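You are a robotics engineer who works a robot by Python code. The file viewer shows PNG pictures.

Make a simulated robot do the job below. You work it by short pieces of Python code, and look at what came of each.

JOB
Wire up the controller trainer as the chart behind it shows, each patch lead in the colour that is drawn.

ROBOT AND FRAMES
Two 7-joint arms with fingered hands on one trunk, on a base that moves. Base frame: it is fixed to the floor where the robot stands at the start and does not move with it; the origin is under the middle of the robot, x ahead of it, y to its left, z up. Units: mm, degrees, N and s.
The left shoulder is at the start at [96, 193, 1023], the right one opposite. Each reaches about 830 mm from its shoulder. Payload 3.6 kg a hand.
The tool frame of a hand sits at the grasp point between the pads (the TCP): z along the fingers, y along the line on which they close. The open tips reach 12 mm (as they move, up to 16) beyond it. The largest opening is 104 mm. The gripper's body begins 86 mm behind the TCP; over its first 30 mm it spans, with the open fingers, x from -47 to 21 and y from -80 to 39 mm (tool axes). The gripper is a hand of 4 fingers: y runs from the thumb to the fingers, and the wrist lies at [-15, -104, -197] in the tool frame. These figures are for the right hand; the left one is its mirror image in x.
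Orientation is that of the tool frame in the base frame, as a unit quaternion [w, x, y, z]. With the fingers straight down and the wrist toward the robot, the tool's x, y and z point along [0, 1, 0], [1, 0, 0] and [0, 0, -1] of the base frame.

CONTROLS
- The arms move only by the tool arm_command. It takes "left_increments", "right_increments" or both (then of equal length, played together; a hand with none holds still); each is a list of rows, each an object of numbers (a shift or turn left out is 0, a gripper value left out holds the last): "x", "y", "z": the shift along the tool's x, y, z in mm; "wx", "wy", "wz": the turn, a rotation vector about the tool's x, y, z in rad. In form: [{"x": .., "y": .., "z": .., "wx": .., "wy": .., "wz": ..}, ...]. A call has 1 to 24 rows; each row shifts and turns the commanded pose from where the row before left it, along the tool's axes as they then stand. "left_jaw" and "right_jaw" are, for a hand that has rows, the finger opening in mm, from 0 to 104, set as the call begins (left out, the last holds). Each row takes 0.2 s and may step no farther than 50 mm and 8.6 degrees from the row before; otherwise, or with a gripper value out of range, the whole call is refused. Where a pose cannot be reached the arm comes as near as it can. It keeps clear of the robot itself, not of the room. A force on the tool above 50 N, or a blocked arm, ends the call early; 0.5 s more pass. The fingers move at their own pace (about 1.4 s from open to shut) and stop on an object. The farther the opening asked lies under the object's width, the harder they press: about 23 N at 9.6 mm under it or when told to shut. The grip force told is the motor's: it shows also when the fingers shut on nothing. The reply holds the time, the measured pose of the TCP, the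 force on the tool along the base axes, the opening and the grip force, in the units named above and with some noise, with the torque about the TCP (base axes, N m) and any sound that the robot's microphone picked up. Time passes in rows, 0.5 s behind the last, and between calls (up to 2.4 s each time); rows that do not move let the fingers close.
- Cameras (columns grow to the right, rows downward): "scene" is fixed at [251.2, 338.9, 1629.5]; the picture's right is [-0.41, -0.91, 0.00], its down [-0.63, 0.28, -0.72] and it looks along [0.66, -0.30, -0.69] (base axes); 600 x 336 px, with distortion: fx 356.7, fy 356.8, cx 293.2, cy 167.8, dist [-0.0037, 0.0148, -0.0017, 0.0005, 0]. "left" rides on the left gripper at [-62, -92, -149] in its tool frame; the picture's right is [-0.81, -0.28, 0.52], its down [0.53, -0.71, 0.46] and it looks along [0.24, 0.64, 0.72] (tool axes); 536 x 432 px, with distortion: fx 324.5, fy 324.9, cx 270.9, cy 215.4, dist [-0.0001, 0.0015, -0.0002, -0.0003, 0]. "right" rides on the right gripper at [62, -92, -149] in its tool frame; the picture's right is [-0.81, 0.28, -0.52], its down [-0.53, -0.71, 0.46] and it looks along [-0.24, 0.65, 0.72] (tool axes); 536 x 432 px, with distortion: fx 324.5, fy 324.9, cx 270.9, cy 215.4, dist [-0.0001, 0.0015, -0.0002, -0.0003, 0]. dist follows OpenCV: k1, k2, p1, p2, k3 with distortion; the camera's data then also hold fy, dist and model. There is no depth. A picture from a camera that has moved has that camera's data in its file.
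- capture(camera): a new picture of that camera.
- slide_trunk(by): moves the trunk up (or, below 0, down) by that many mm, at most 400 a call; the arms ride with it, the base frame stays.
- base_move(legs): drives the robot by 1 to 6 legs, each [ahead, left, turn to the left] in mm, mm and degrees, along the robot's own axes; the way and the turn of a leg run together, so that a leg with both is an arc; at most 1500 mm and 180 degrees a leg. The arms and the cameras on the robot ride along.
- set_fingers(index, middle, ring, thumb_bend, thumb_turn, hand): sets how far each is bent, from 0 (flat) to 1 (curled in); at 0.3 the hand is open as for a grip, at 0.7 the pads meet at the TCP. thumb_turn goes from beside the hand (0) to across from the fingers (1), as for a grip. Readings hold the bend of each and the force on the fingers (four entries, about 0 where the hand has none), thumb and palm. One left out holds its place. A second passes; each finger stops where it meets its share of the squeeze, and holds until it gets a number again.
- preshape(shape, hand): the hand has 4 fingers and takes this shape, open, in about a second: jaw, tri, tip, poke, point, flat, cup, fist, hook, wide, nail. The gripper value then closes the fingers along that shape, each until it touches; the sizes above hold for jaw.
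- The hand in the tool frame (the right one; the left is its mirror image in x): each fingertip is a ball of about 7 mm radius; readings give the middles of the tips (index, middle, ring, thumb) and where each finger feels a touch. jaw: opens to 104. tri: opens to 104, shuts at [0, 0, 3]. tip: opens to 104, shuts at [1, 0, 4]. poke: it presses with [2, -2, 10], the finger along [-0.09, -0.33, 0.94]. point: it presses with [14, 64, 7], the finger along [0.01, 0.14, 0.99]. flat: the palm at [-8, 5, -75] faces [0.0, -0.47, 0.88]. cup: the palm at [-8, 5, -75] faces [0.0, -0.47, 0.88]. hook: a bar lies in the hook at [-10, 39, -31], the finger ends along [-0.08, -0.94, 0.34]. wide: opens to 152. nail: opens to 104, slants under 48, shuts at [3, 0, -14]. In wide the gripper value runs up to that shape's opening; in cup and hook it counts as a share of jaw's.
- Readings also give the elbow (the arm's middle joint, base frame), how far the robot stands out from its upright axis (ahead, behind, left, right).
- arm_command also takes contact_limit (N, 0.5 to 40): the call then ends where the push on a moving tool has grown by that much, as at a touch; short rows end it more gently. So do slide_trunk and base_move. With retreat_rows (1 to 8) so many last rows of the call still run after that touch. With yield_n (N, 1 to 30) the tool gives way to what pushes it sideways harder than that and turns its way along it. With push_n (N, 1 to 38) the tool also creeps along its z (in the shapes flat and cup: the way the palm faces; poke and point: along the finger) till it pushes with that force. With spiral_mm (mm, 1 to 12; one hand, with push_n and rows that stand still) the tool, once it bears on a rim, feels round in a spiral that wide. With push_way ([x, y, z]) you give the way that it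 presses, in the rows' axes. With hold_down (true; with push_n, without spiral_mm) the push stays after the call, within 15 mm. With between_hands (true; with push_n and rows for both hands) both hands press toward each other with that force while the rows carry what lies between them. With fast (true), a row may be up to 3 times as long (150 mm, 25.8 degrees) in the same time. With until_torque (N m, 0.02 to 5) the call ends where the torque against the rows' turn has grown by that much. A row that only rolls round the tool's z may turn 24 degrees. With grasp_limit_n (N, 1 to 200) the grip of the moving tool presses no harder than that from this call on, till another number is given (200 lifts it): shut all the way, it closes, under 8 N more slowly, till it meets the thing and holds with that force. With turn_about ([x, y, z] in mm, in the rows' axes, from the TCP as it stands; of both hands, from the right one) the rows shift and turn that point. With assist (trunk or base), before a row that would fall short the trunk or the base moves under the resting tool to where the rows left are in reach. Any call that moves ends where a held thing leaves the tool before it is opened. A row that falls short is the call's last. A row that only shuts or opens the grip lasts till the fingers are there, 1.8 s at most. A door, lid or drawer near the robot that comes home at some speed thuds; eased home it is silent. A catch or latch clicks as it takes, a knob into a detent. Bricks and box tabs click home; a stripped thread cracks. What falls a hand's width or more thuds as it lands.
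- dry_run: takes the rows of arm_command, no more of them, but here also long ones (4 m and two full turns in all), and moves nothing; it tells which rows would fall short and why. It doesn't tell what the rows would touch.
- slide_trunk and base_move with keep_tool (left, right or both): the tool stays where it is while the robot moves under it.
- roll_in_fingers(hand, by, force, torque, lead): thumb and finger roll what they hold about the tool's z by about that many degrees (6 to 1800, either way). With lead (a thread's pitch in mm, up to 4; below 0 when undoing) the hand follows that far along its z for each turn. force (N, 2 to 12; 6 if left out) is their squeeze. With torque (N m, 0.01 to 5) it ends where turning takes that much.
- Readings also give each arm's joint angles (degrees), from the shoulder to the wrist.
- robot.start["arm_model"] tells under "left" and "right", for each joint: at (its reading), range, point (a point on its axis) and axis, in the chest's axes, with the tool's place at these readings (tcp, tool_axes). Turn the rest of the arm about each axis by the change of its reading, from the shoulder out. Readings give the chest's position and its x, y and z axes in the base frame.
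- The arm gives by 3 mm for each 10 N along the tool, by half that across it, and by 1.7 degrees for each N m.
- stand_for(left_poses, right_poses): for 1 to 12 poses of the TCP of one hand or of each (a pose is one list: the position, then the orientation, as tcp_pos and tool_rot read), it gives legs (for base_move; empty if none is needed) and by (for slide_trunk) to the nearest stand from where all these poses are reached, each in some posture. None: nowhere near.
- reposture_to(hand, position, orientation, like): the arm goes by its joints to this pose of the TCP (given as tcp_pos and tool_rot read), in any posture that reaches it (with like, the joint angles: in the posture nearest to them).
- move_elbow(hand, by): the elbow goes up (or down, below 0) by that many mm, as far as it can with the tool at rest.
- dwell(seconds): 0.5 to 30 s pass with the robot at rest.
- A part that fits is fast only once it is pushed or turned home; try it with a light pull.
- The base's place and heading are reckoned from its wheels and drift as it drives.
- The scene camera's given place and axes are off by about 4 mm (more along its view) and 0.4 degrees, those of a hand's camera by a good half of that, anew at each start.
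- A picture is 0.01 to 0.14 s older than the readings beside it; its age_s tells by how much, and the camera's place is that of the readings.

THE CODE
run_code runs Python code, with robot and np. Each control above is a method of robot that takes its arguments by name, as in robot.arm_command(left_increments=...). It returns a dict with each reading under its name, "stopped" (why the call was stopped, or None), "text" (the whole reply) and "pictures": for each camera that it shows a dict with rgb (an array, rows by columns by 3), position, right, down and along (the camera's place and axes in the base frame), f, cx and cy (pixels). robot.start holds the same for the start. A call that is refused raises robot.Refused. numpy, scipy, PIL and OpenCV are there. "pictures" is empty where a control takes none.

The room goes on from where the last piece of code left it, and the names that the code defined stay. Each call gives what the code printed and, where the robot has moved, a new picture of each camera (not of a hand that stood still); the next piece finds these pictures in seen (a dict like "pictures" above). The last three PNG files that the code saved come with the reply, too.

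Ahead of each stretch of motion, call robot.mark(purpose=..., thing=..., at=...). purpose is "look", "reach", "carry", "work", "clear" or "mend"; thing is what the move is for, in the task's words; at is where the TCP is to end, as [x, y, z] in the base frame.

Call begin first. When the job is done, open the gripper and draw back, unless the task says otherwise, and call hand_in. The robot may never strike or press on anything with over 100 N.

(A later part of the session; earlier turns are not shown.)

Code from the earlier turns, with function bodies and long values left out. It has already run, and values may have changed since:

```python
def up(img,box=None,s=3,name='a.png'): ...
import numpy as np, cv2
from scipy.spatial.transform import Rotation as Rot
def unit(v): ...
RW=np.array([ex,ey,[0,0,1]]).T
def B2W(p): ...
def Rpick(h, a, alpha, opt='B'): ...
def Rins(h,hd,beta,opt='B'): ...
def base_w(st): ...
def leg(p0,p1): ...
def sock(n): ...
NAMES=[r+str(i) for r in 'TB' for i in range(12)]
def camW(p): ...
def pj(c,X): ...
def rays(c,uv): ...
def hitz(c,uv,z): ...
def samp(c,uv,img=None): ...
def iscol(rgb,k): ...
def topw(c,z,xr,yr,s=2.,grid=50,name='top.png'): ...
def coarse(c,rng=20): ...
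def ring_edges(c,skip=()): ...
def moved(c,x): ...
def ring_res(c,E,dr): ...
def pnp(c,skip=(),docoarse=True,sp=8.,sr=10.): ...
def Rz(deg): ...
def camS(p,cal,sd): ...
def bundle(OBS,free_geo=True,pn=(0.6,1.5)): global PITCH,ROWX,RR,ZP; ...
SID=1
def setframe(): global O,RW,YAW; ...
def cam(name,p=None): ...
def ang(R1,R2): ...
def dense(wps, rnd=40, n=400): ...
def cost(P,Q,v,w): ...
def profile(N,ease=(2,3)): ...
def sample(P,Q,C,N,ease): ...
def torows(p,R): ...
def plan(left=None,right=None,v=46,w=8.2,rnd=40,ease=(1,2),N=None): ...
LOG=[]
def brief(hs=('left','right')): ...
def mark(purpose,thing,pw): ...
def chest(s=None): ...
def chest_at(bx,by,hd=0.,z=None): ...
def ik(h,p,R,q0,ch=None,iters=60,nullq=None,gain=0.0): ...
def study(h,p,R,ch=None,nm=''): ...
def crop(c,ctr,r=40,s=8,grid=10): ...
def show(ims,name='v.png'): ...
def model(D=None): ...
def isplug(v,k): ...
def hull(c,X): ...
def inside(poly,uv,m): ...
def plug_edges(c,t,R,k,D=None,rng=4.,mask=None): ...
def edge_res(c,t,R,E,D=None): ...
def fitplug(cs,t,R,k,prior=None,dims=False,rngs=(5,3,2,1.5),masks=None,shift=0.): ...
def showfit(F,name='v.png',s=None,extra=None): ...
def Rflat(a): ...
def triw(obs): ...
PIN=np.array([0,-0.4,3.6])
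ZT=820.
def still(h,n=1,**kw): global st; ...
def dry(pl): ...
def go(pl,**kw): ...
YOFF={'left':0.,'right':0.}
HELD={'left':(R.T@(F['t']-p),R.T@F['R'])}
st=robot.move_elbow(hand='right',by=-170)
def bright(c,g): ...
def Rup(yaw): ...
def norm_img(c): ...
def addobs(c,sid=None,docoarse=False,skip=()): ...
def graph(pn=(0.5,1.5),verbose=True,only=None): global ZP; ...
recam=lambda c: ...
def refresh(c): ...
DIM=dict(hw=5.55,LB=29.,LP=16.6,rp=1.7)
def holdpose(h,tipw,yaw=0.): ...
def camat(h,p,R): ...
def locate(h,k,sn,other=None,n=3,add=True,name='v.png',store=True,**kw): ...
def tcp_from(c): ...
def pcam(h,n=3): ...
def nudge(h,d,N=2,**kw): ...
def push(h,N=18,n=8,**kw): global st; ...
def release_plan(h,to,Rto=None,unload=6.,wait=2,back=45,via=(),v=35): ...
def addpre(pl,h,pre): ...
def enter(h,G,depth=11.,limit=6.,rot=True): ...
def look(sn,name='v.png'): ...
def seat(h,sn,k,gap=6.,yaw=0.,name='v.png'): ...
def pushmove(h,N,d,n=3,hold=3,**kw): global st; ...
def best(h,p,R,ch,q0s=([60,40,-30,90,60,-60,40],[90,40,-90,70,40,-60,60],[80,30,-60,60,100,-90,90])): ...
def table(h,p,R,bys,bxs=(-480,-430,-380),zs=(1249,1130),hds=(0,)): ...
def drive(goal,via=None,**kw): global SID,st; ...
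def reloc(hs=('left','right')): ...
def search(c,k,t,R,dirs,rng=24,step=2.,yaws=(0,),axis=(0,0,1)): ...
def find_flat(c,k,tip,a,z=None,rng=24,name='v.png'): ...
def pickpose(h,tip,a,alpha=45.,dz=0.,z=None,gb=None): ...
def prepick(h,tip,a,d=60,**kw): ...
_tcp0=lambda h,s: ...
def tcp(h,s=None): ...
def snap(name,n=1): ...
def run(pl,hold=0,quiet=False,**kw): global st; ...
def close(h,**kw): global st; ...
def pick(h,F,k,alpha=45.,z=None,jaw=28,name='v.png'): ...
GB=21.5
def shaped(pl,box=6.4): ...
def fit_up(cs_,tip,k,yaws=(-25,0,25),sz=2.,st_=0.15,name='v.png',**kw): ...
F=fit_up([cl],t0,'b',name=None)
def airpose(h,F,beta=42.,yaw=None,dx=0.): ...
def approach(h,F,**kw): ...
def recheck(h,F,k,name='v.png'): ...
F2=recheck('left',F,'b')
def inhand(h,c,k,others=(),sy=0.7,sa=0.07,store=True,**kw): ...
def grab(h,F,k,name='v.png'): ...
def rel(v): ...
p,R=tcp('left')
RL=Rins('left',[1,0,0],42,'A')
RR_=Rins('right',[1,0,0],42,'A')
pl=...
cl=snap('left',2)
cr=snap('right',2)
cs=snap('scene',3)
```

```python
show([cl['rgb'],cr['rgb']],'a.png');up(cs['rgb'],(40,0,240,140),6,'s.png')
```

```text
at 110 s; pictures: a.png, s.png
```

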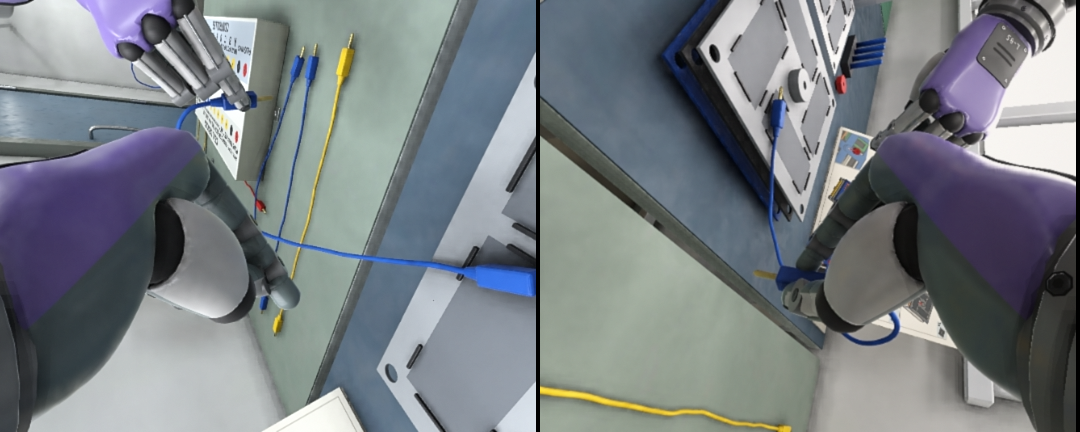

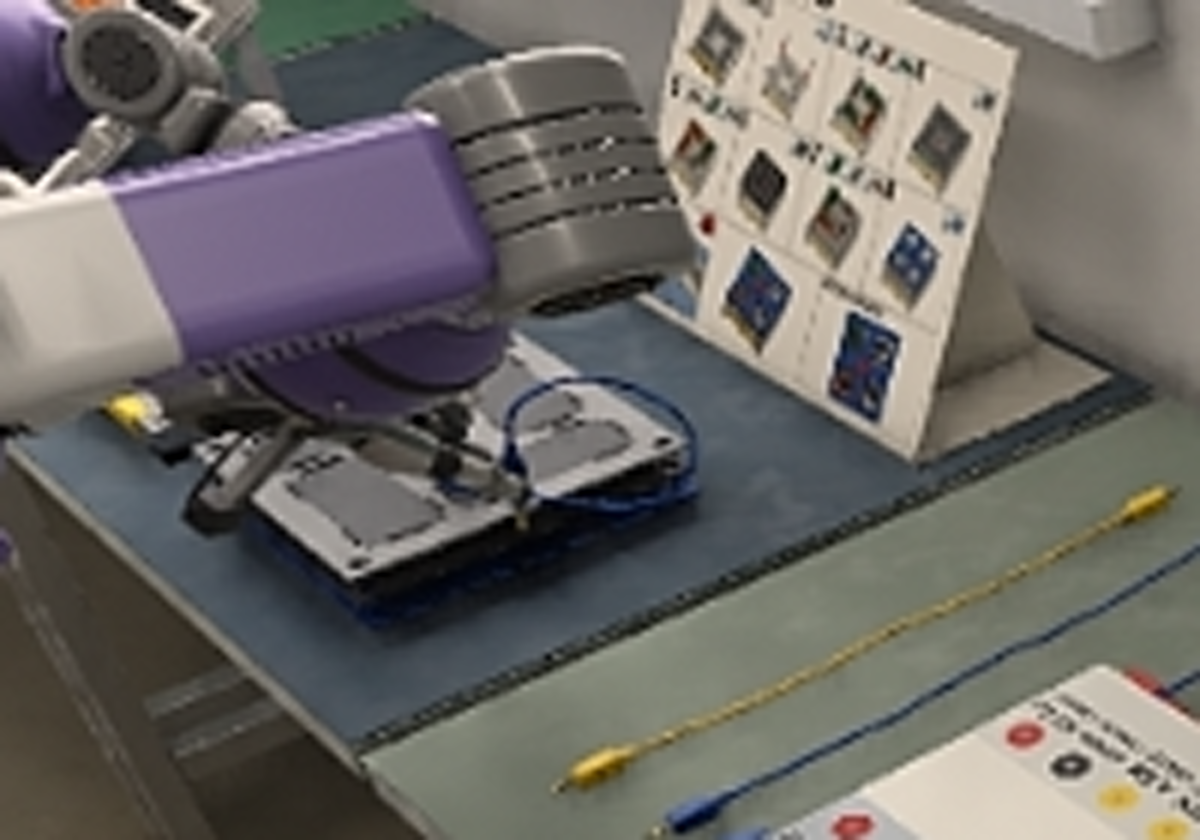

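```python
print(triw([(cr,(240,90)),(cs,(113,77))]),hitz(cr,(240,90),870))
mark('mend','blue lead that slipped from the left pinch',[-40,520,1251])
p,R=tcp('right');Rp=Rpick('right',[0,1,0],45,'A')
pl=plan(left=[([-110,705,950],Rz(-22)@RL)],N=5,ease=(1,1));go(pl,left_jaw=50)
pl=plan(right=[([-50,580,1150],Rz(-45)@Rins('right',[1,0,0],0,'A')),([-30,640,1320],Rp)],v=36,ease=(2,3));go(pl)
```

```text
(array([-18.6 , 826.47, 860.73]), [2.4, 2.4]) [-31.69 805.74 870.  ]
left p [-112.7  703.1  951. ] err [-2.7 -1.9  1. ] 0.7 F [-0.5  0.2 -0.3] w 49.3 g 0.1 q [  51   86  -59  132  109  -26 -109] t 111.2
right p [ -30.4  642.2 1320.2] err [-0.4  2.2  0.2] 0.3 F [ 0.5  0.2 -1. ] w 6.7 g 10.6 q [142  29 -84 113  81 -60 113] t 115.0
at 115 s; pictures: scene, right, left
```

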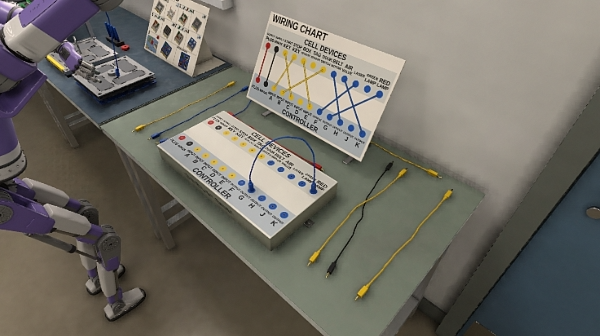

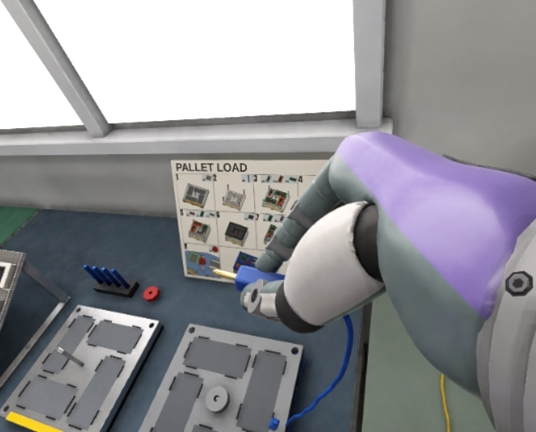

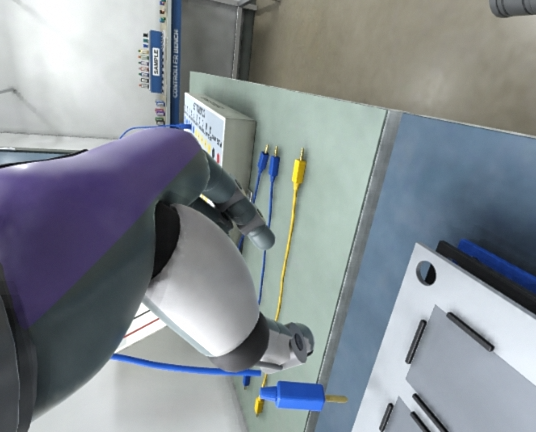

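```python
ims=[]
for i in range(4):
    cs=snap('scene');ims.append(crop(cs,(140,70),65,3,20)[0])
show(ims);cl=snap('left');cr=snap('right');show([cl['rgb'],cr['rgb']],'a.png')
```

```text
at 121 s; pictures: v.png, a.png
```

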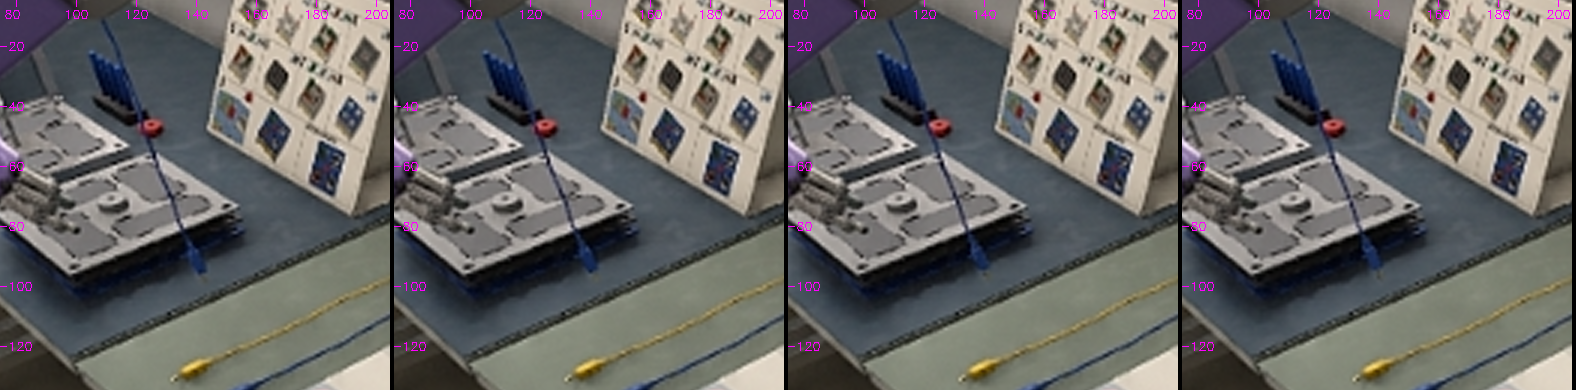

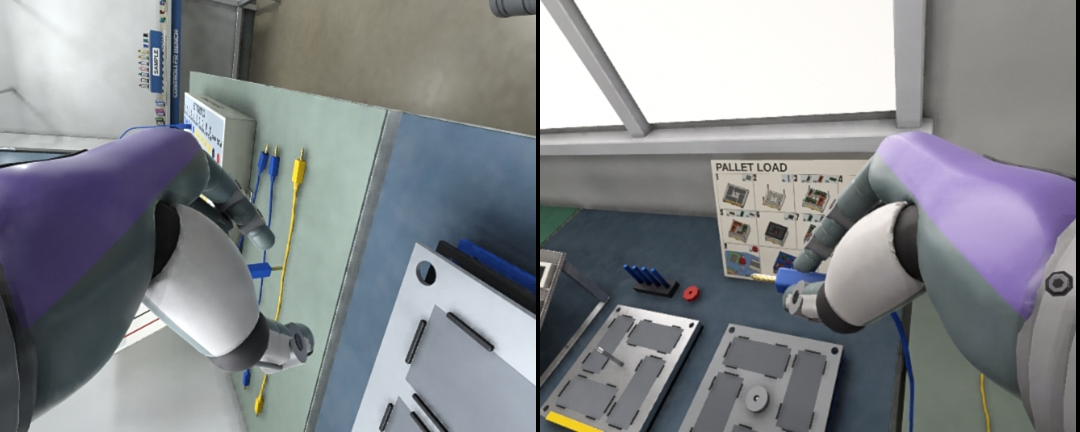

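```python
mark('mend','free plug of the blue lead',[-100,480,868])
pl=shaped(plan(right=[([-30,525,1305],Rp),([-30,525,1251],Rp)],left=[([-125,600,900],Rz(-10)@RL),([-105,487,870],RL)],v=36,ease=(0,0),rnd=20));go(pl,hold=2)
cl=norm_img(snap('left',3));cs=snap('scene',3)
def find_up(c,k,guess,rng=50):
    g=np.array([guess[0],guess[1],ZT+0.5+DIM['LP']]);b=None
    for tl in((0,0),(0.12,0),(-0.12,0),(0,0.12),(0,-0.12)):
        R=Rot.from_rotvec([tl[0],tl[1],0]).as_matrix()@Rup(0)
        r=search(c,k,g,R,([1,0,0],[0,1,0]),rng,2.)
        if b is None or r[0]>b[0]: b=r
    print('score %.2f'%b[0],b[1].round(1));return np.r_[(b[1]+DIM['LP']*b[2][:,2])[:2],ZT+0.5]
t0=find_up(cl,'b',[-45,430]);F=fit_up([cl],t0,'b',name=None,rngs=(7,5,3,2,1.5))
def withscene(F,cs,name='v.png'):
    G=dict(F);G['cs']=list(F['cs'])+[cs];G['E']=list(F['E'])+[np.zeros((0,8))];showfit(G,name)
withscene(F,cs)
```

```text
left p [-104.9  484.4  868.7] err [ 0.1 -2.6 -1.3] 0.4 F [-0.2  0.2  0.2] w 49.2 g 0.1 q [ 36  30 -62 127   7 -56 -30] t 125.2
right p [ -31.3  524.3 1250.3] err [-1.3 -0.7 -0.7] 0.4 F [ 0.1 -0.   0. ] w 7.5 g 10.3 q [134  53 -87 128  79 -54 104] t 125.2
score 0.13 [-95.  412.  837.1]
tip [-90.3 406.9 819.9] axis [ 0.16 -0.1 ] yaw -9 [10] [12] 8.0
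tip [-90.6 410.7 821. ] axis [0.06 0.02] yaw -13 [8] [8] 7.2
tip [-86.8 406.3 819.8] axis [ 0.13 -0.07] yaw -12 [8] [8] 7.0
at 126 s; pictures: scene, right, left, v.png
```

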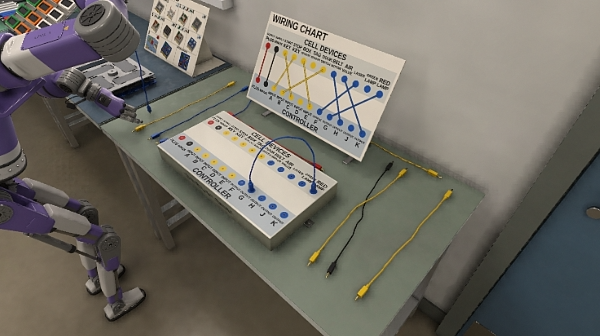

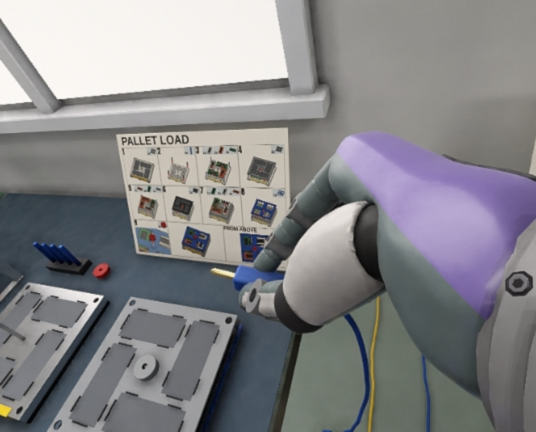

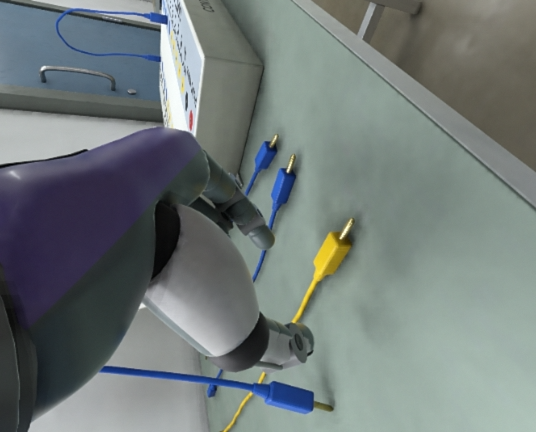

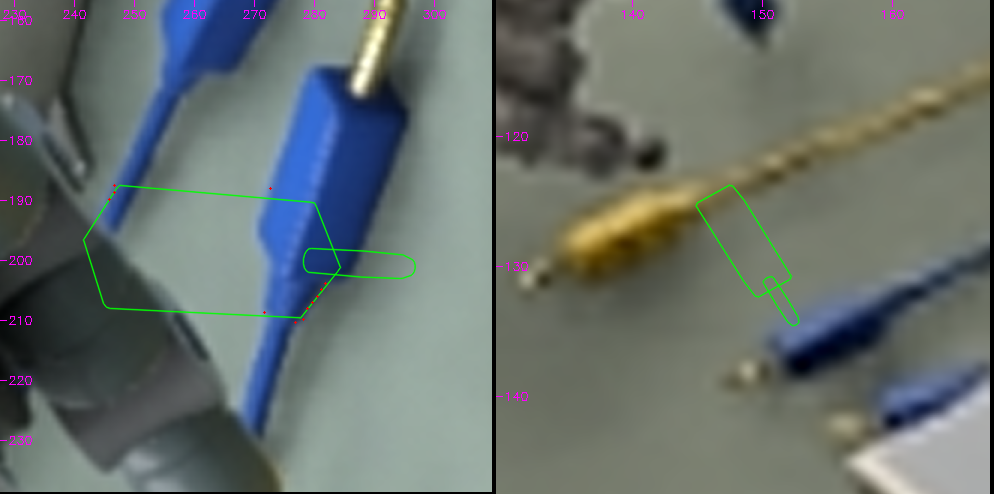

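```python
cl=norm_img(snap('left',3));cs=snap('scene',3)
t0=hitz(cl,(333.5,409),ZT+0.3);print(t0)
def fit_from(c,k,tipuv,rearuv,cs=None,z=None,**kw):
    # start from the pin tip pixel (on the table) and the pixel of the body's rear centre
    t0=hitz(c,tipuv,ZT+0.3 if z is None else z);d=rays(c,rearuv);hd=unit(np.r_[d[:2],0]);Xr=c['pos']+d*((t0-c['pos'])@hd)/(d@hd);ax=unit(t0-Xr);best=None
    for yw in(-30,0,30):
        R=Rot.from_rotvec(np.cross([0,0,-1.],ax)).as_matrix()@Rup(yw)
        F=fitplug([c],t0-DIM['LP']*ax,R,k,prior=lambda t,R:np.r_[((t+DIM['LP']*R[:,2])[2]-t0[2])/1.0,R[:2,2]/0.3],**kw)
        F['yaw']=np.degrees(np.arctan2(F['R'][1,0],F['R'][0,0]));F['cost']=np.sum(np.exp(-(edge_res(c,F['t'],F['R'],F['E'][0])/0.35)**2))
        print('tip',F['tip'].round(1),'axis',F['R'][:2,2].round(2),'yaw %.0f'%F['yaw'],F['n'],F['nall'],'%.1f'%F['cost'])
        if best is None or F['cost']>best['cost']: best=F
    if cs is not None: withscene(best,cs)
    return best
F=fit_from(cl,'b',(333.5,409),(270,393),cs)
```

```text
[-27.94 539.5  820.3 ]
tip [-32.8 541.6 820.4] axis [-0.2   0.49] yaw -36 [78] [82] 63.8
tip [-28.2 539.5 820.9] axis [0.1 0.4] yaw -5 [88] [88] 81.3
tip [-32.5 541.4 820.3] axis [-0.18  0.49] yaw 46 [75] [81] 61.0
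at 126 s; pictures: v.png
```

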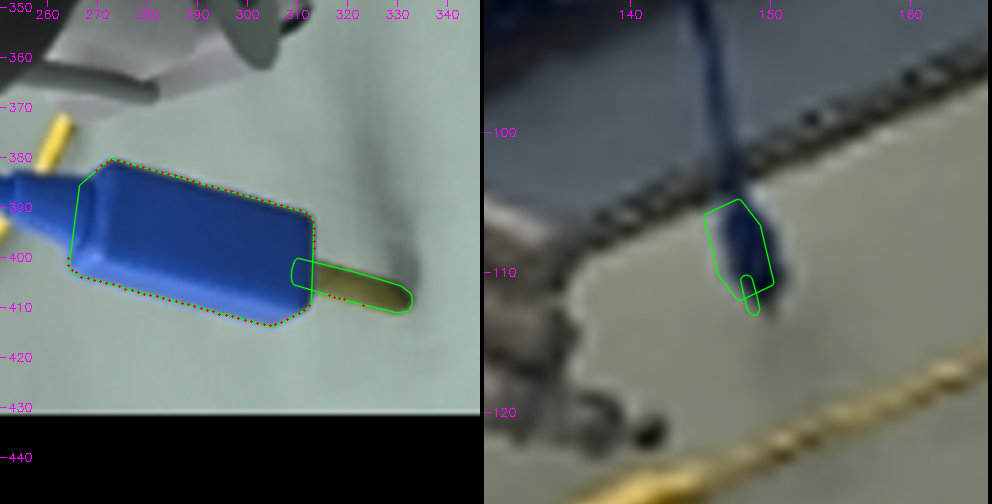

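```python
def airpose(h,F,beta=42.,yaw=None,dx=0.):
    ax=F['R'][:,2];v=np.cross([0,0,-1.],ax);Rt=Rot.from_rotvec(unit(v)*np.arcsin(np.linalg.norm(v))).as_matrix()
    x0=Rt.T@F['R'][:,0];yw=(np.degrees(np.arctan2(x0[1],x0[0]))+45)%90-45 if yaw is None else yaw
    R=Rt@Rz(yw)@Rins(h,[1,0,0],beta,'A')
    return F['t']-GB*ax-R@PIN+[dx,0,0],R
def recheck(h,F,k,name='v.png'):
    c=norm_img(snap(h,3));tip=F['tip']
    G=fitplug([c,F['cs'][0]],F['t'],F['R'],k,prior=lambda t,R:np.r_[(t+DIM['LP']*R[:,2]-tip)/[3,3,1.5],(R[:2,2]-F['R'][:2,2])/0.15],shift=0.5)
    G['yaw']=np.degrees(np.arctan2(G['R'][1,0],G['R'][0,0]));p,R=tcp(h);G['d']=G['t']-GB*G['R'][:,2]-(p+R@PIN)
    print('tip',G['tip'].round(1),'axis',G['R'][:2,2].round(2),'yaw %.0f'%G['yaw'],G['n'],G['nall'],'want-have',G['d'].round(1));showfit(G,name);return G
mark('mend','free plug of the blue lead',airpose('left',F)[0])
approach('left',F,dx=1.5);F2=recheck('left',F,'b')
```

```text
left p [-32.3 519.8 855.5] err [ 0.9 -3.3 -2.2] 0.3 F [ 0.2 -0.5  0.4] w 44.4 g 0.0 q [ 50  26 -66 116  11 -70 -44] t 127.3
tip [-27.6 539.3 820.9] axis [0.1 0.4] yaw -5 [99, 88] [99, 88] want-have [-1.5  1.  -0.4]
at 128 s; pictures: scene, left, v.png
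```

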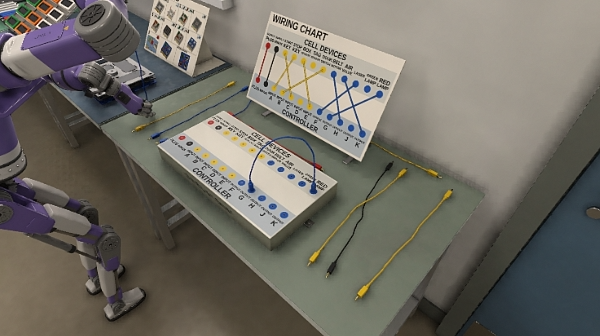

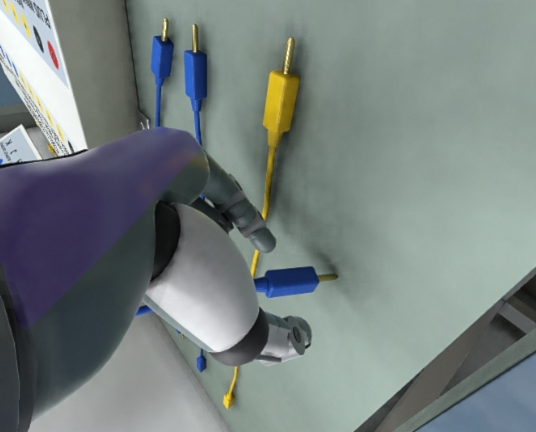

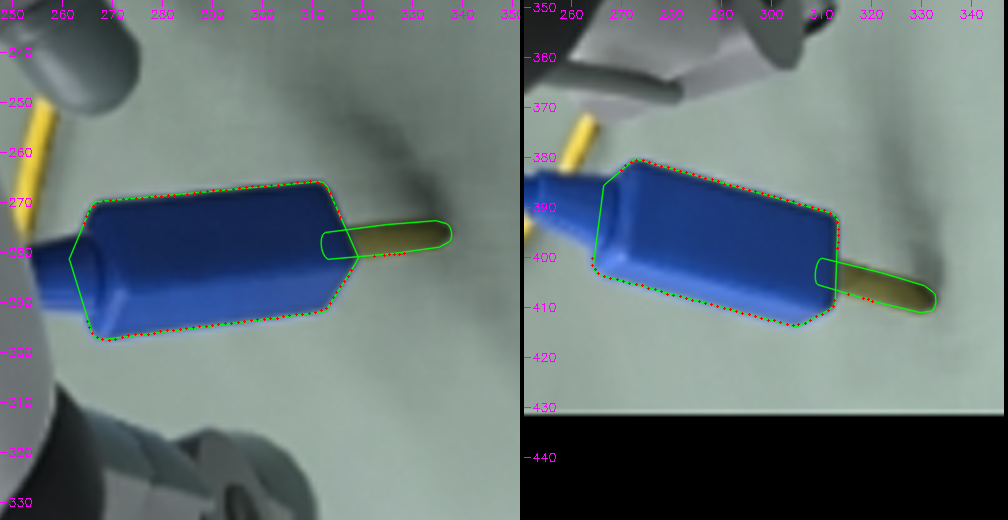

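```python
def close(h,lim=10.,**kw):
    global st
    st=robot.arm_command(**{h+'_increments':[dict(x=0.)],h+'_jaw':0},grasp_limit_n=lim,**kw);LOG.append((SID,st))
    print('close',st['stopped'],'w',st[h+'_gripper_width'],'g',st[h+'_grasp_force'],'tips',st[h+'_fingertips'][0],st[h+'_fingertips'][3],'F',(RW.T@np.array(st[h+'_ft_force'])).round(1),'t',st['time'])
def refit(h,k,name='f.png',n=3,**kw):
    # search the pivot about the pinch line, then fit
    c=norm_img(snap(h,n));p,R=tcp_from(c);th,Rh=HELD[h];m=np.mean([st[h+'_fingertips'][i] for i in(0,3)],0)
    mk=cv2.GaussianBlur(isplug(c['rgb'].astype(float),k).astype('f4'),(0,0),1);best=None
    for db in range(-24,25,3):
        Q=Rot.from_euler('y',db,degrees=True).as_matrix();t=p+R@(m+Q@(th-m));Rp=R@Q@Rh
        sd=unit(np.cross(t-c['pos'],Rp[:,2]))
        Xi=np.array([t+z*Rp[:,2]+u*sd for z in(-1,-3,-5,-7) for u in(-6,-3,0,3,6)]);Xo=np.array([t+z*Rp[:,2]+u*sd for z in(0,-2,-4,-6) for u in(-10,10)])
        sc=samp(c,pj(c,Xi)[None],mk).mean()-samp(c,pj(c,Xo)[None],mk).mean()-abs(db)*0.002
        if best is None or sc>best[0]: best=(sc,Q,db)
    Q=best[1];HELD[h]=(m+Q@(th-m),Q@Rh);G=inhand(h,c,k,rngs=(6,4,3,2,1.5),**kw)
    if name: showfit(G,name)
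    return G
G=grab('left',F2,'b');GR=refit('right','b')
```

```text
close None w 8.5 g 10.5 tips [-2.2, 11.9, 4.0] [-0.1, -10.6, 3.0] F [ 0.3 -0.6  0.1] t 130.4
left tip in hand [-27.8  -4.1  30.3] beta 44.1 skew -6.8 (tips -1.3) roll 3.9 pinch in plug [  0.5   0.2 -21.5] [78] [78] tipW [-28.9 542.  822.3] axis [0.07 0.51]
right tip in hand [27.4 -1.6 21.6] beta 54.9 skew 0.1 (tips -0.0) roll -4.2 pinch in plug [ -0.8   0.  -15.3] [67] [77] tipW [ -33.6  558.6 1256.3] axis [0.   0.98]
at 131 s; pictures: scene, left, v.png, f.png
```

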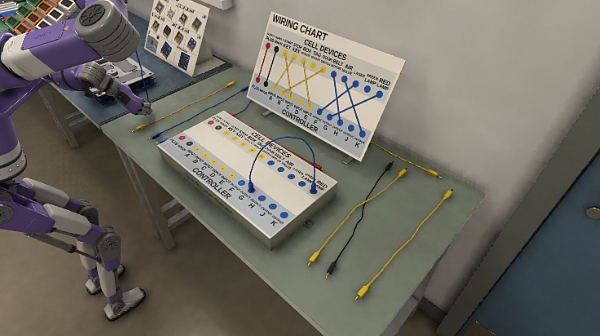

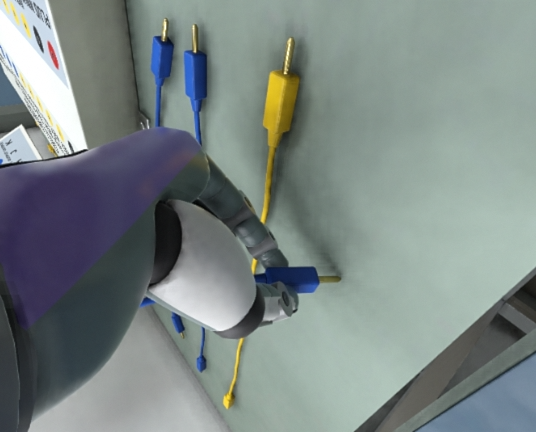

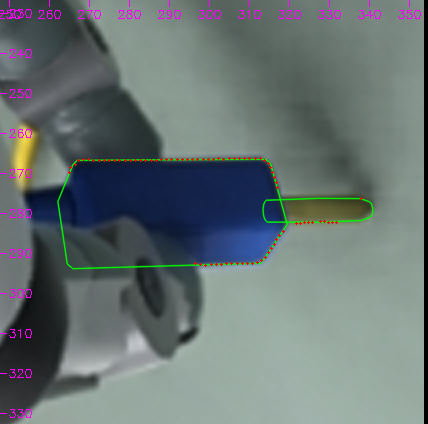

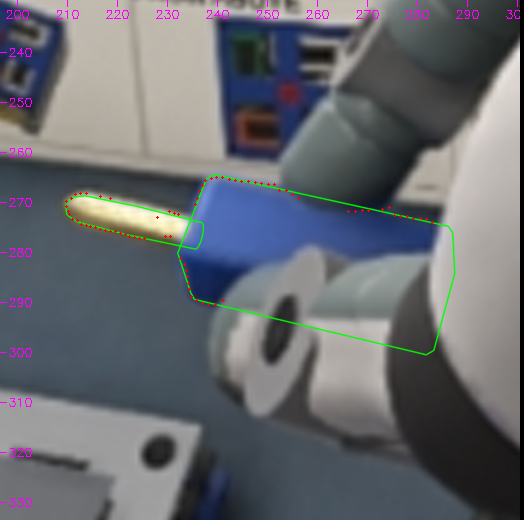

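```python
p,R=tcp('left')
tl=holdpose('left',rel([560,65,955]),yaw=-45);tr=holdpose('right',rel([405,30,950]),yaw=-10)
pl=plan(left=[(p+[30,10,80],Rz(-10)@RL),tl],right=[(rel([440,0,1200]),Rz(-60)@Rins('right',[1,0,0],15,'A')),tr],v=36,ease=(2,3));print(pl['N'])
mark('carry','blue lead to the trainer',tl[0])
go(pl)
print(st['left_fingertips'],st['right_fingertips'])
```

```text
19
left p [ 88.9 597.9 995.4] err [-0.  -0.  -0.9] 0.3 F [ 0.5  0.5 -0.1] w 8.8 g 10.2 q [  76   33  -47   73  112  -78 -124] t 135.3
right p [-65.3 562.6 983.8] err [ 1.7  1.3 -1. ] 0.2 F [ 0.6  0.3 -0.3] w 8.2 g 10.4 q [ 120   14 -131  138    2  -80   54] t 135.3
[[-2.2, 11.9, 4.0], [7.5, -2.3, -59.2], [24.6, -3.9, -66.1], [-1.2, -10.7, 2.4]] [[0.7, 8.1, 2.4], [-7.3, -1.9, -59.2], [-25.1, -3.9, -65.9], [3.8, -12.2, 2.9]]
at 136 s; pictures: scene, right, left
```

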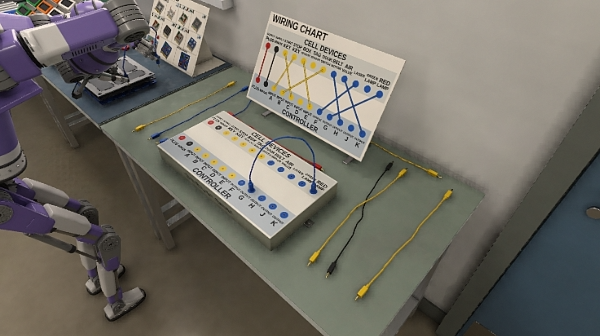

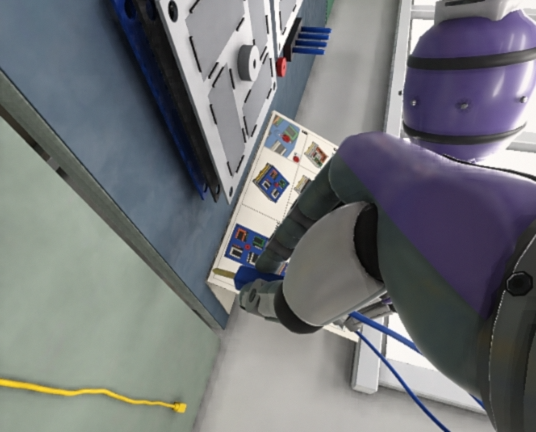

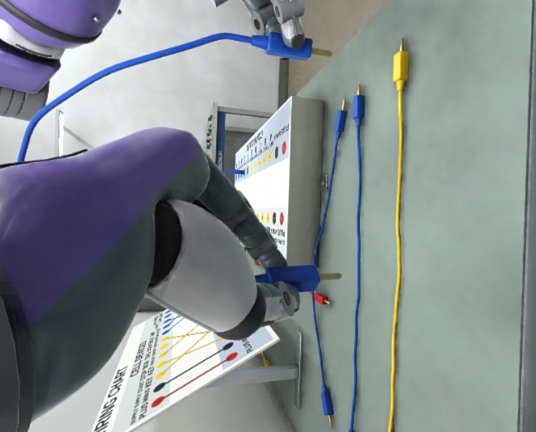

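```python
print(B2W(st['right_elbow']),B2W(st['left_elbow']))
mark('carry','blue lead to LASER socket',sock('T9')+[0,0,50])
drive([-520,-110,0]);reloc()
GL=refit('left','b',name=None)
```

```text
[-106.32  282.62 1273.5 ] [-187.11  873.07 1099.5 ]
drive None [-525.8 -119.5   -1. ] t 142.8 []
left (12, array([ 3.1, 10.2,  0.8,  0.7,  0.5,  5.6]), np.float64(0.15))
right (20, array([ 3.4,  8.5, -1.1,  0.5, -0.4,  4.6]), np.float64(0.22))
{3: array([1055.44,  139.72,  -69.28])} chi [1.9, 2.4]
base [-522.2 -111.9   -0.7]
left tip in hand [-29.   -3.2  29.2] beta 45.1 skew -4.1 (tips 2.7) roll 0.8 pinch in plug [  1.1   0.8 -21.7] [85] [97] tipW [ 34.3 -53.9 953.7] axis [-0.04 -0.02]
at 144 s; pictures: scene, right, left
```

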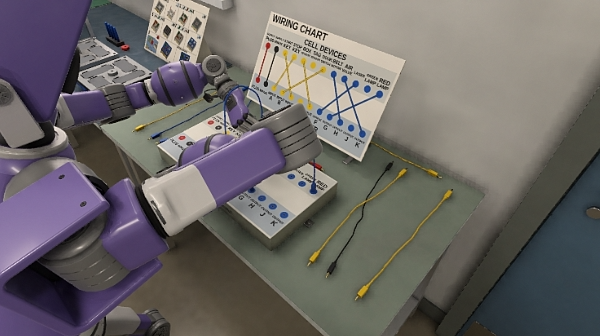

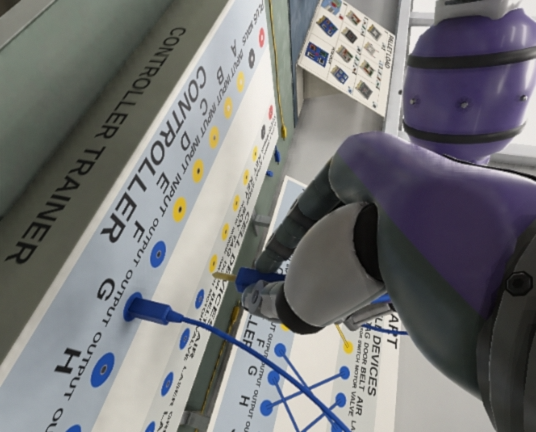

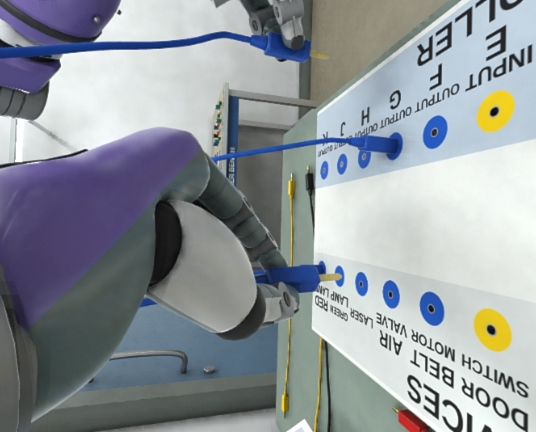

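```python
tg=holdpose('left',sock('T9')+[0,0,11],yaw=-45)
go(plan(left=[(tg[0]+[0,10,25],tg[1]),tg],v=22,rnd=20,ease=(1,3)),hold=1)
G=locate('left','b','T9',other='right')
```

```text
left p [  58.8 -157.   931.7] err [-1.  -3.  -0.2] 0.4 F [-0.2  0.2  0.4] w 9.6 g 9.9 q [  75   17  -51   59  103  -69 -128] t 145.6
left tip in hand [-28.6  -2.6  31.1] beta 44.6 skew -4.3 (tips -2.4) roll -0.6 pinch in plug [ -0.1  -1.  -22.6] [81, 58] [96, 63] tipW [  61.1 -156.9  889.4] axis [ 0. -0.]
  rings 9 own ring seen True rms 0.63 socket shift [ 0.1 -0.5 -0.3] tip-socket [ 1.03 -2.42 10.08] tilt 0.3
at 146 s; pictures: scene, left, v.png
```

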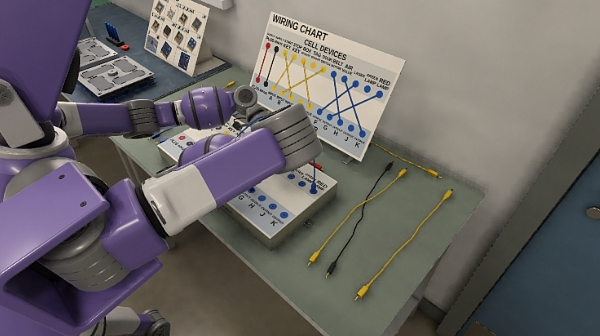

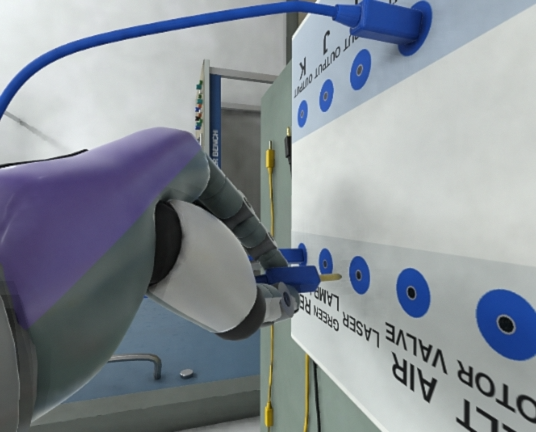

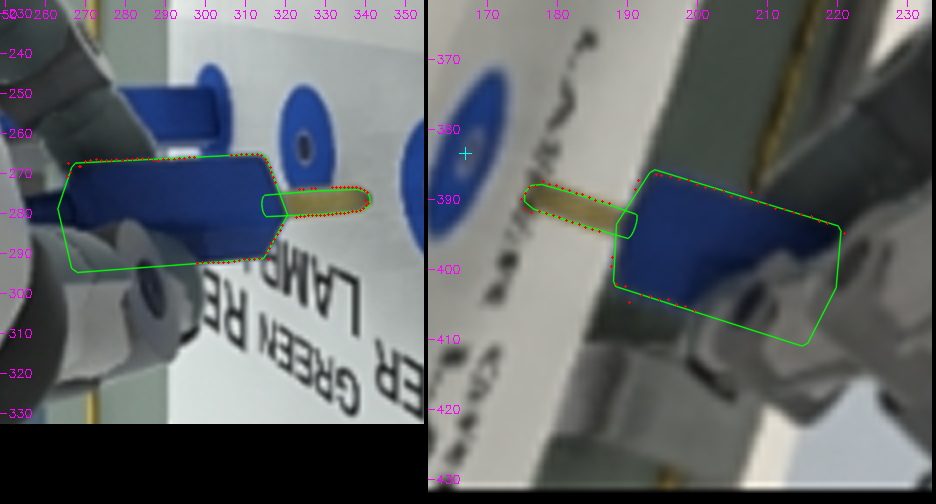

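```python
PLUGGED={'T11','B8'}
_re0=ring_edges
def ring_edges(c,skip=()): return _re0(c,set(skip)|PLUGGED)
def enter(h,G,sn,depth=10.,limit=5.,rot=True):
    p,R=tcp(h);tip=G['tip'];s=G['s'];ax=G['R'][:,2]
    v=np.cross(ax,[0,0,-1.]);Rc=Rot.from_rotvec(v).as_matrix() if rot else np.eye(3)
    f=lambda z:(s+[0,0,z]+Rc@(p-tip),Rc@R)
    h0=tip[2]-s[2];pl=plan(**{h:[f(min(5,h0)),f(-depth)]},v=4,w=2.5,ease=(0,0),rnd=0)
    run(pl,contact_limit=limit,quiet=True);c=norm_img(snap(h,2));cP=pnp(c,skip=(sn,),docoarse=False,sp=1.0,sr=2.5);p2,R2=tcp(h);t2=p2+R2@R.T@(tip-p)
    s2=c['pos']+c['R']@cP['R'].T@(sock(sn)-cP['pos'])
    print('tip now',(t2-s2).round(1),'F',(RW.T@np.array(st[h+'_ft_force'])).round(1),'w',st[h+'_gripper_width'],st[h+'_grasp_force'],st[h+'_fingertips'][0],st[h+'_fingertips'][3],'t',st['time']);return t2-s2
G=locate('left','b','T9',other='right',add=False,name=None)
mark('work','blue plug into LASER socket',tcp('left')[0]-[0,0,27])
enter('left',G,'T9');look('T9')
```

```text
left tip in hand [-28.6  -2.6  31.1] beta 44.6 skew -4.3 (tips -2.5) roll -1.0 pinch in plug [ -0.   -1.  -22.6] [81, 58] [95, 64] tipW [  61.1 -156.9  889.4] axis [ 0. -0.]
  rings 7 own ring seen True rms 0.49 socket shift [ 0.1 -0.4 -0.3] tip-socket [ 1.04 -2.43 10.07] tilt 0.2
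tip now [ 0.8  0.7 -8.1] F [-0.3  0.7  2.1] w 9.7 10.5 [-1.3, 9.3, 3.5] [-0.1, -11.7, 2.9] t 147.4
at 148 s; pictures: scene, left, v.png
```

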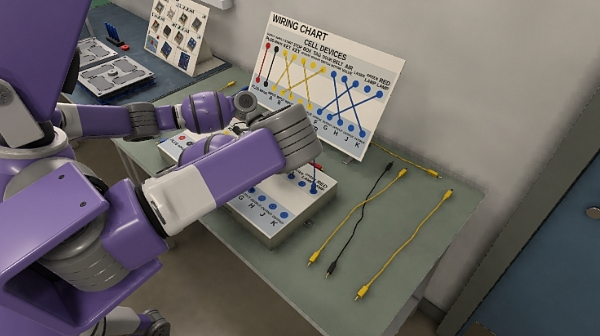

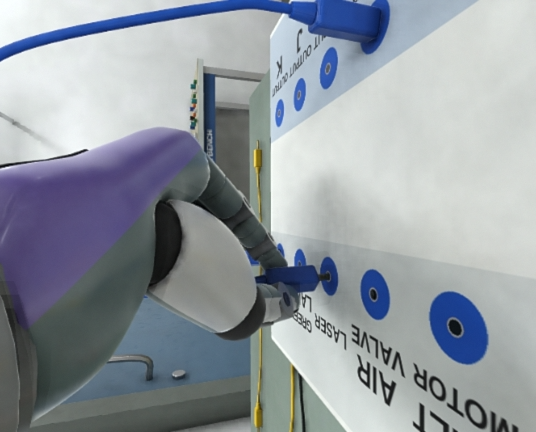

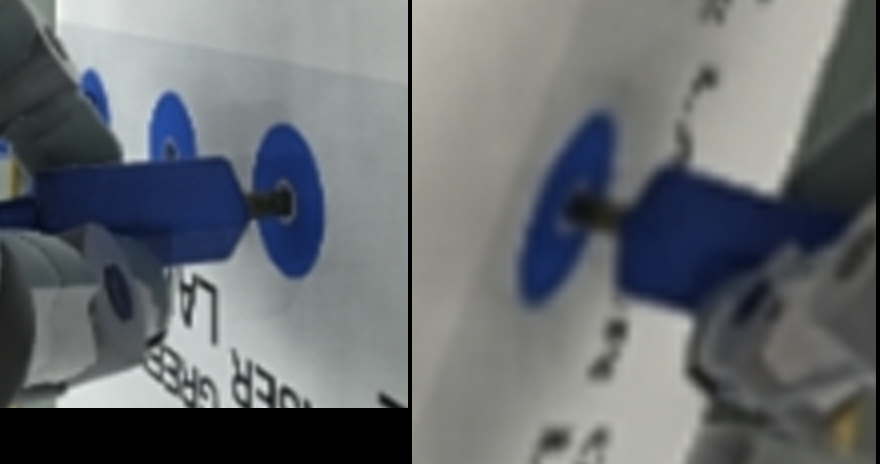

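```python
def home(h,sn,N=17,lim=18.,side=3.,n=4,hold=3,extra=(0,0,0)):
    p,R=tcp(h);d=-unit(np.r_[R[:2,1],0])*side+np.array(extra,float)
    ok=pushmove(h,N,d,n=n,hold=hold,grasp_limit_n=lim,**{h+'_jaw':0})
    if ok: PLUGGED.add(sn)
    look(sn);return ok
home('left','T9')
```

```text
None ['heard: snap']
moved [ -0.1   0.1 -11.3] turn 0.3 F [-3.2 -0.5 13.3] T [-0.08  0.03  0.01] w 8.5 18.5 [-1.7, 10.1, 3.6] [1.0, -9.6, 2.3] t 149.4
at 149 s; pictures: scene, left, v.png
```

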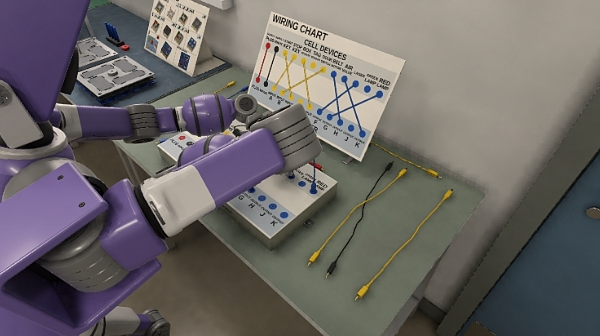

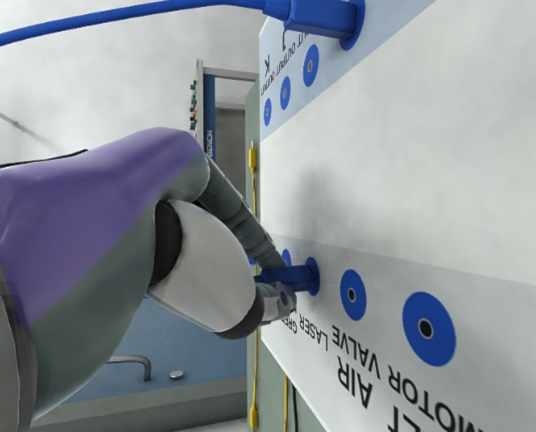

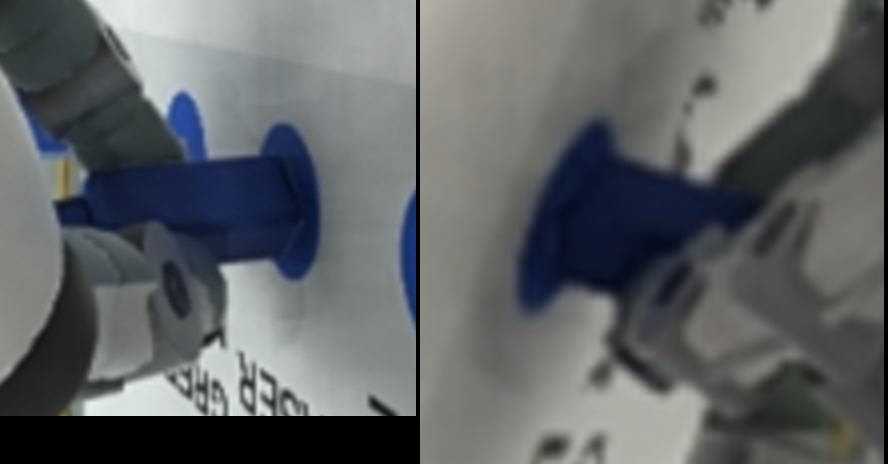

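```python
def swap(h,to,Rto,o,k,sn,yaw=0.,jaw=32,via=(),back=40,v=24,hover=11,ovia=None):
    refit(o,k,name=None)
    pre,wp=release_plan(h,to,Rto,via=via,back=back);tg=holdpose(o,sock(sn)+[0,0,hover],yaw=yaw)
    ow=(ovia(tg) if ovia else [(tg[0]+[-3,0,35],tg[1])])+[tg]
    pl=plan(**{h:wp,o:ow},v=v,rnd=25,ease=(1,3))
    if not dry(pl): raise RuntimeError('reach')
    mark('carry','lead to socket '+LABEL[sn],tg[0])
    run(addpre(pl,h,pre),hold=1,**{h+'_jaw':jaw})
    return locate(o,k,sn,other=h)
LABEL=dict(zip(NAMES,['SUPPLY PLUS','SUPPLY MINUS','START KEY','STOP KEY','BOX SENSOR','TAG SENSOR','DOOR SWITCH','BELT MOTOR','AIR VALVE','LASER','GREEN LAMP','RED LAMP','PLUS','MINUS']+['INPUT '+c for c in 'ABCDE']+['OUTPUT '+c for c in 'FGHJK']))
Rto=Rz(-45)@RL
for to in([20,10,965],[10,30,960]): print(pj(camat('left',np.array(to,float),Rto),sock('B7')+[0,0,20]))
G=swap('left',[20,25,965],Rto,'right','b','B7')
```

```text
[311.69 158.31]
[295.91 172.87]
right tip in hand [26.2 -1.1 21.7] beta 54.4 skew 1.3 (tips -0.4) roll -4.7 pinch in plug [ -0.3  -0.2 -14.5] [79] [83] tipW [-117.   -88.3  951.4] axis [0.01 0.02]
left p [ 19.7  24.7 965. ] err [-0.3 -0.3  0. ] 0.4 F [ 0.   1.5 -0.8] w 29.4 g 0.0 q [  69   42  -43   78  108  -80 -128] t 152.6
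right p [-63.1 -63.  923.2] err [-0.7  1.1 -1.4] 0.2 F [ 0.5 -0.6 -0.2] w 8.0 g 9.5 q [ 108   22 -128  120  -10  -53   42] t 152.6
right tip in hand [25.5 -0.5 26.7] beta 53.3 skew -1.2 (tips 0.9) roll -1.2 pinch in plug [ -4.3  -2.1 -17.5] [89, 33] [93, 43] tipW [-55.7 -65.3 887.9] axis [ 0.02 -0.04]
  rings 15 own ring seen True rms 0.38 socket shift [-0.2  0.5 -0.3] tip-socket [4.51 0.2  8.55] tilt 2.8
at 153 s; pictures: scene, right, left, v.png
```

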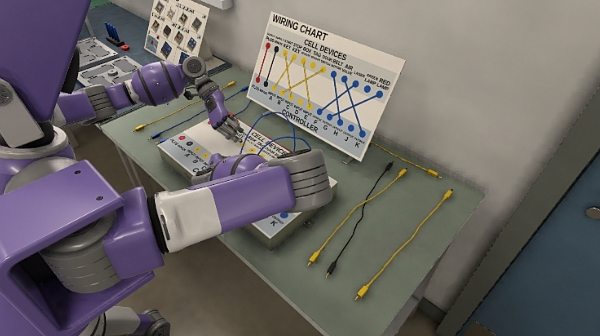

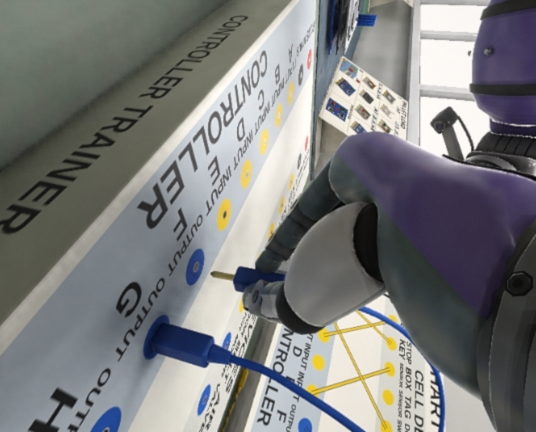

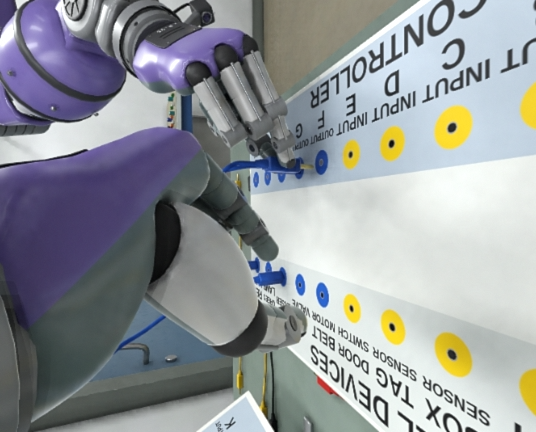

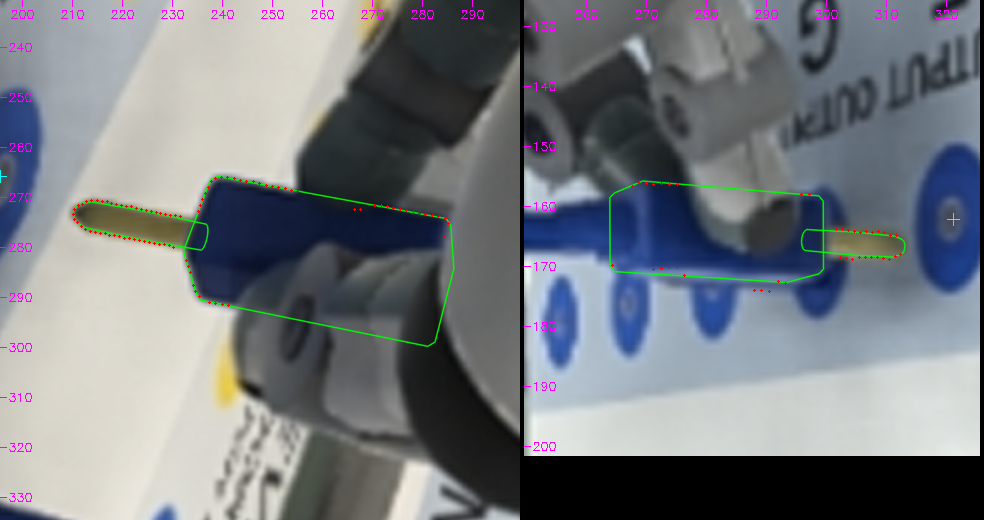

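```python
YOFF={'left':-0.5,'right':-1.2}
def plug(h,G,sn,**kw):
    mark('work','plug into socket '+LABEL[sn],tcp(h)[0]-[0,0,26])
    d=enter(h,G,sn)
    if d[2]<-6 and np.linalg.norm(d[:2])<2.5 and not st['stopped']: return home(h,sn,**kw)
    look(sn);return False
plug('right',G,'B7')
```

```text
tip now [ 1.   0.1 -9.2] F [ 0.2 -0.9  2.4] w 7.5 22.6 [1.4, 8.9, 3.4] [0.8, -11.7, 2.1] t 154.3
None ['heard: snap']
moved [-1.3  1.  -9.4] turn 0.6 F [-3.3 -0.2 15.6] T [ 0.04 -0.01 -0.02] w 7.7 18.1 [1.4, 8.9, 3.4] [0.1, -10.5, 2.0] t 155.9
at 156 s; pictures: scene, right, v.png
```

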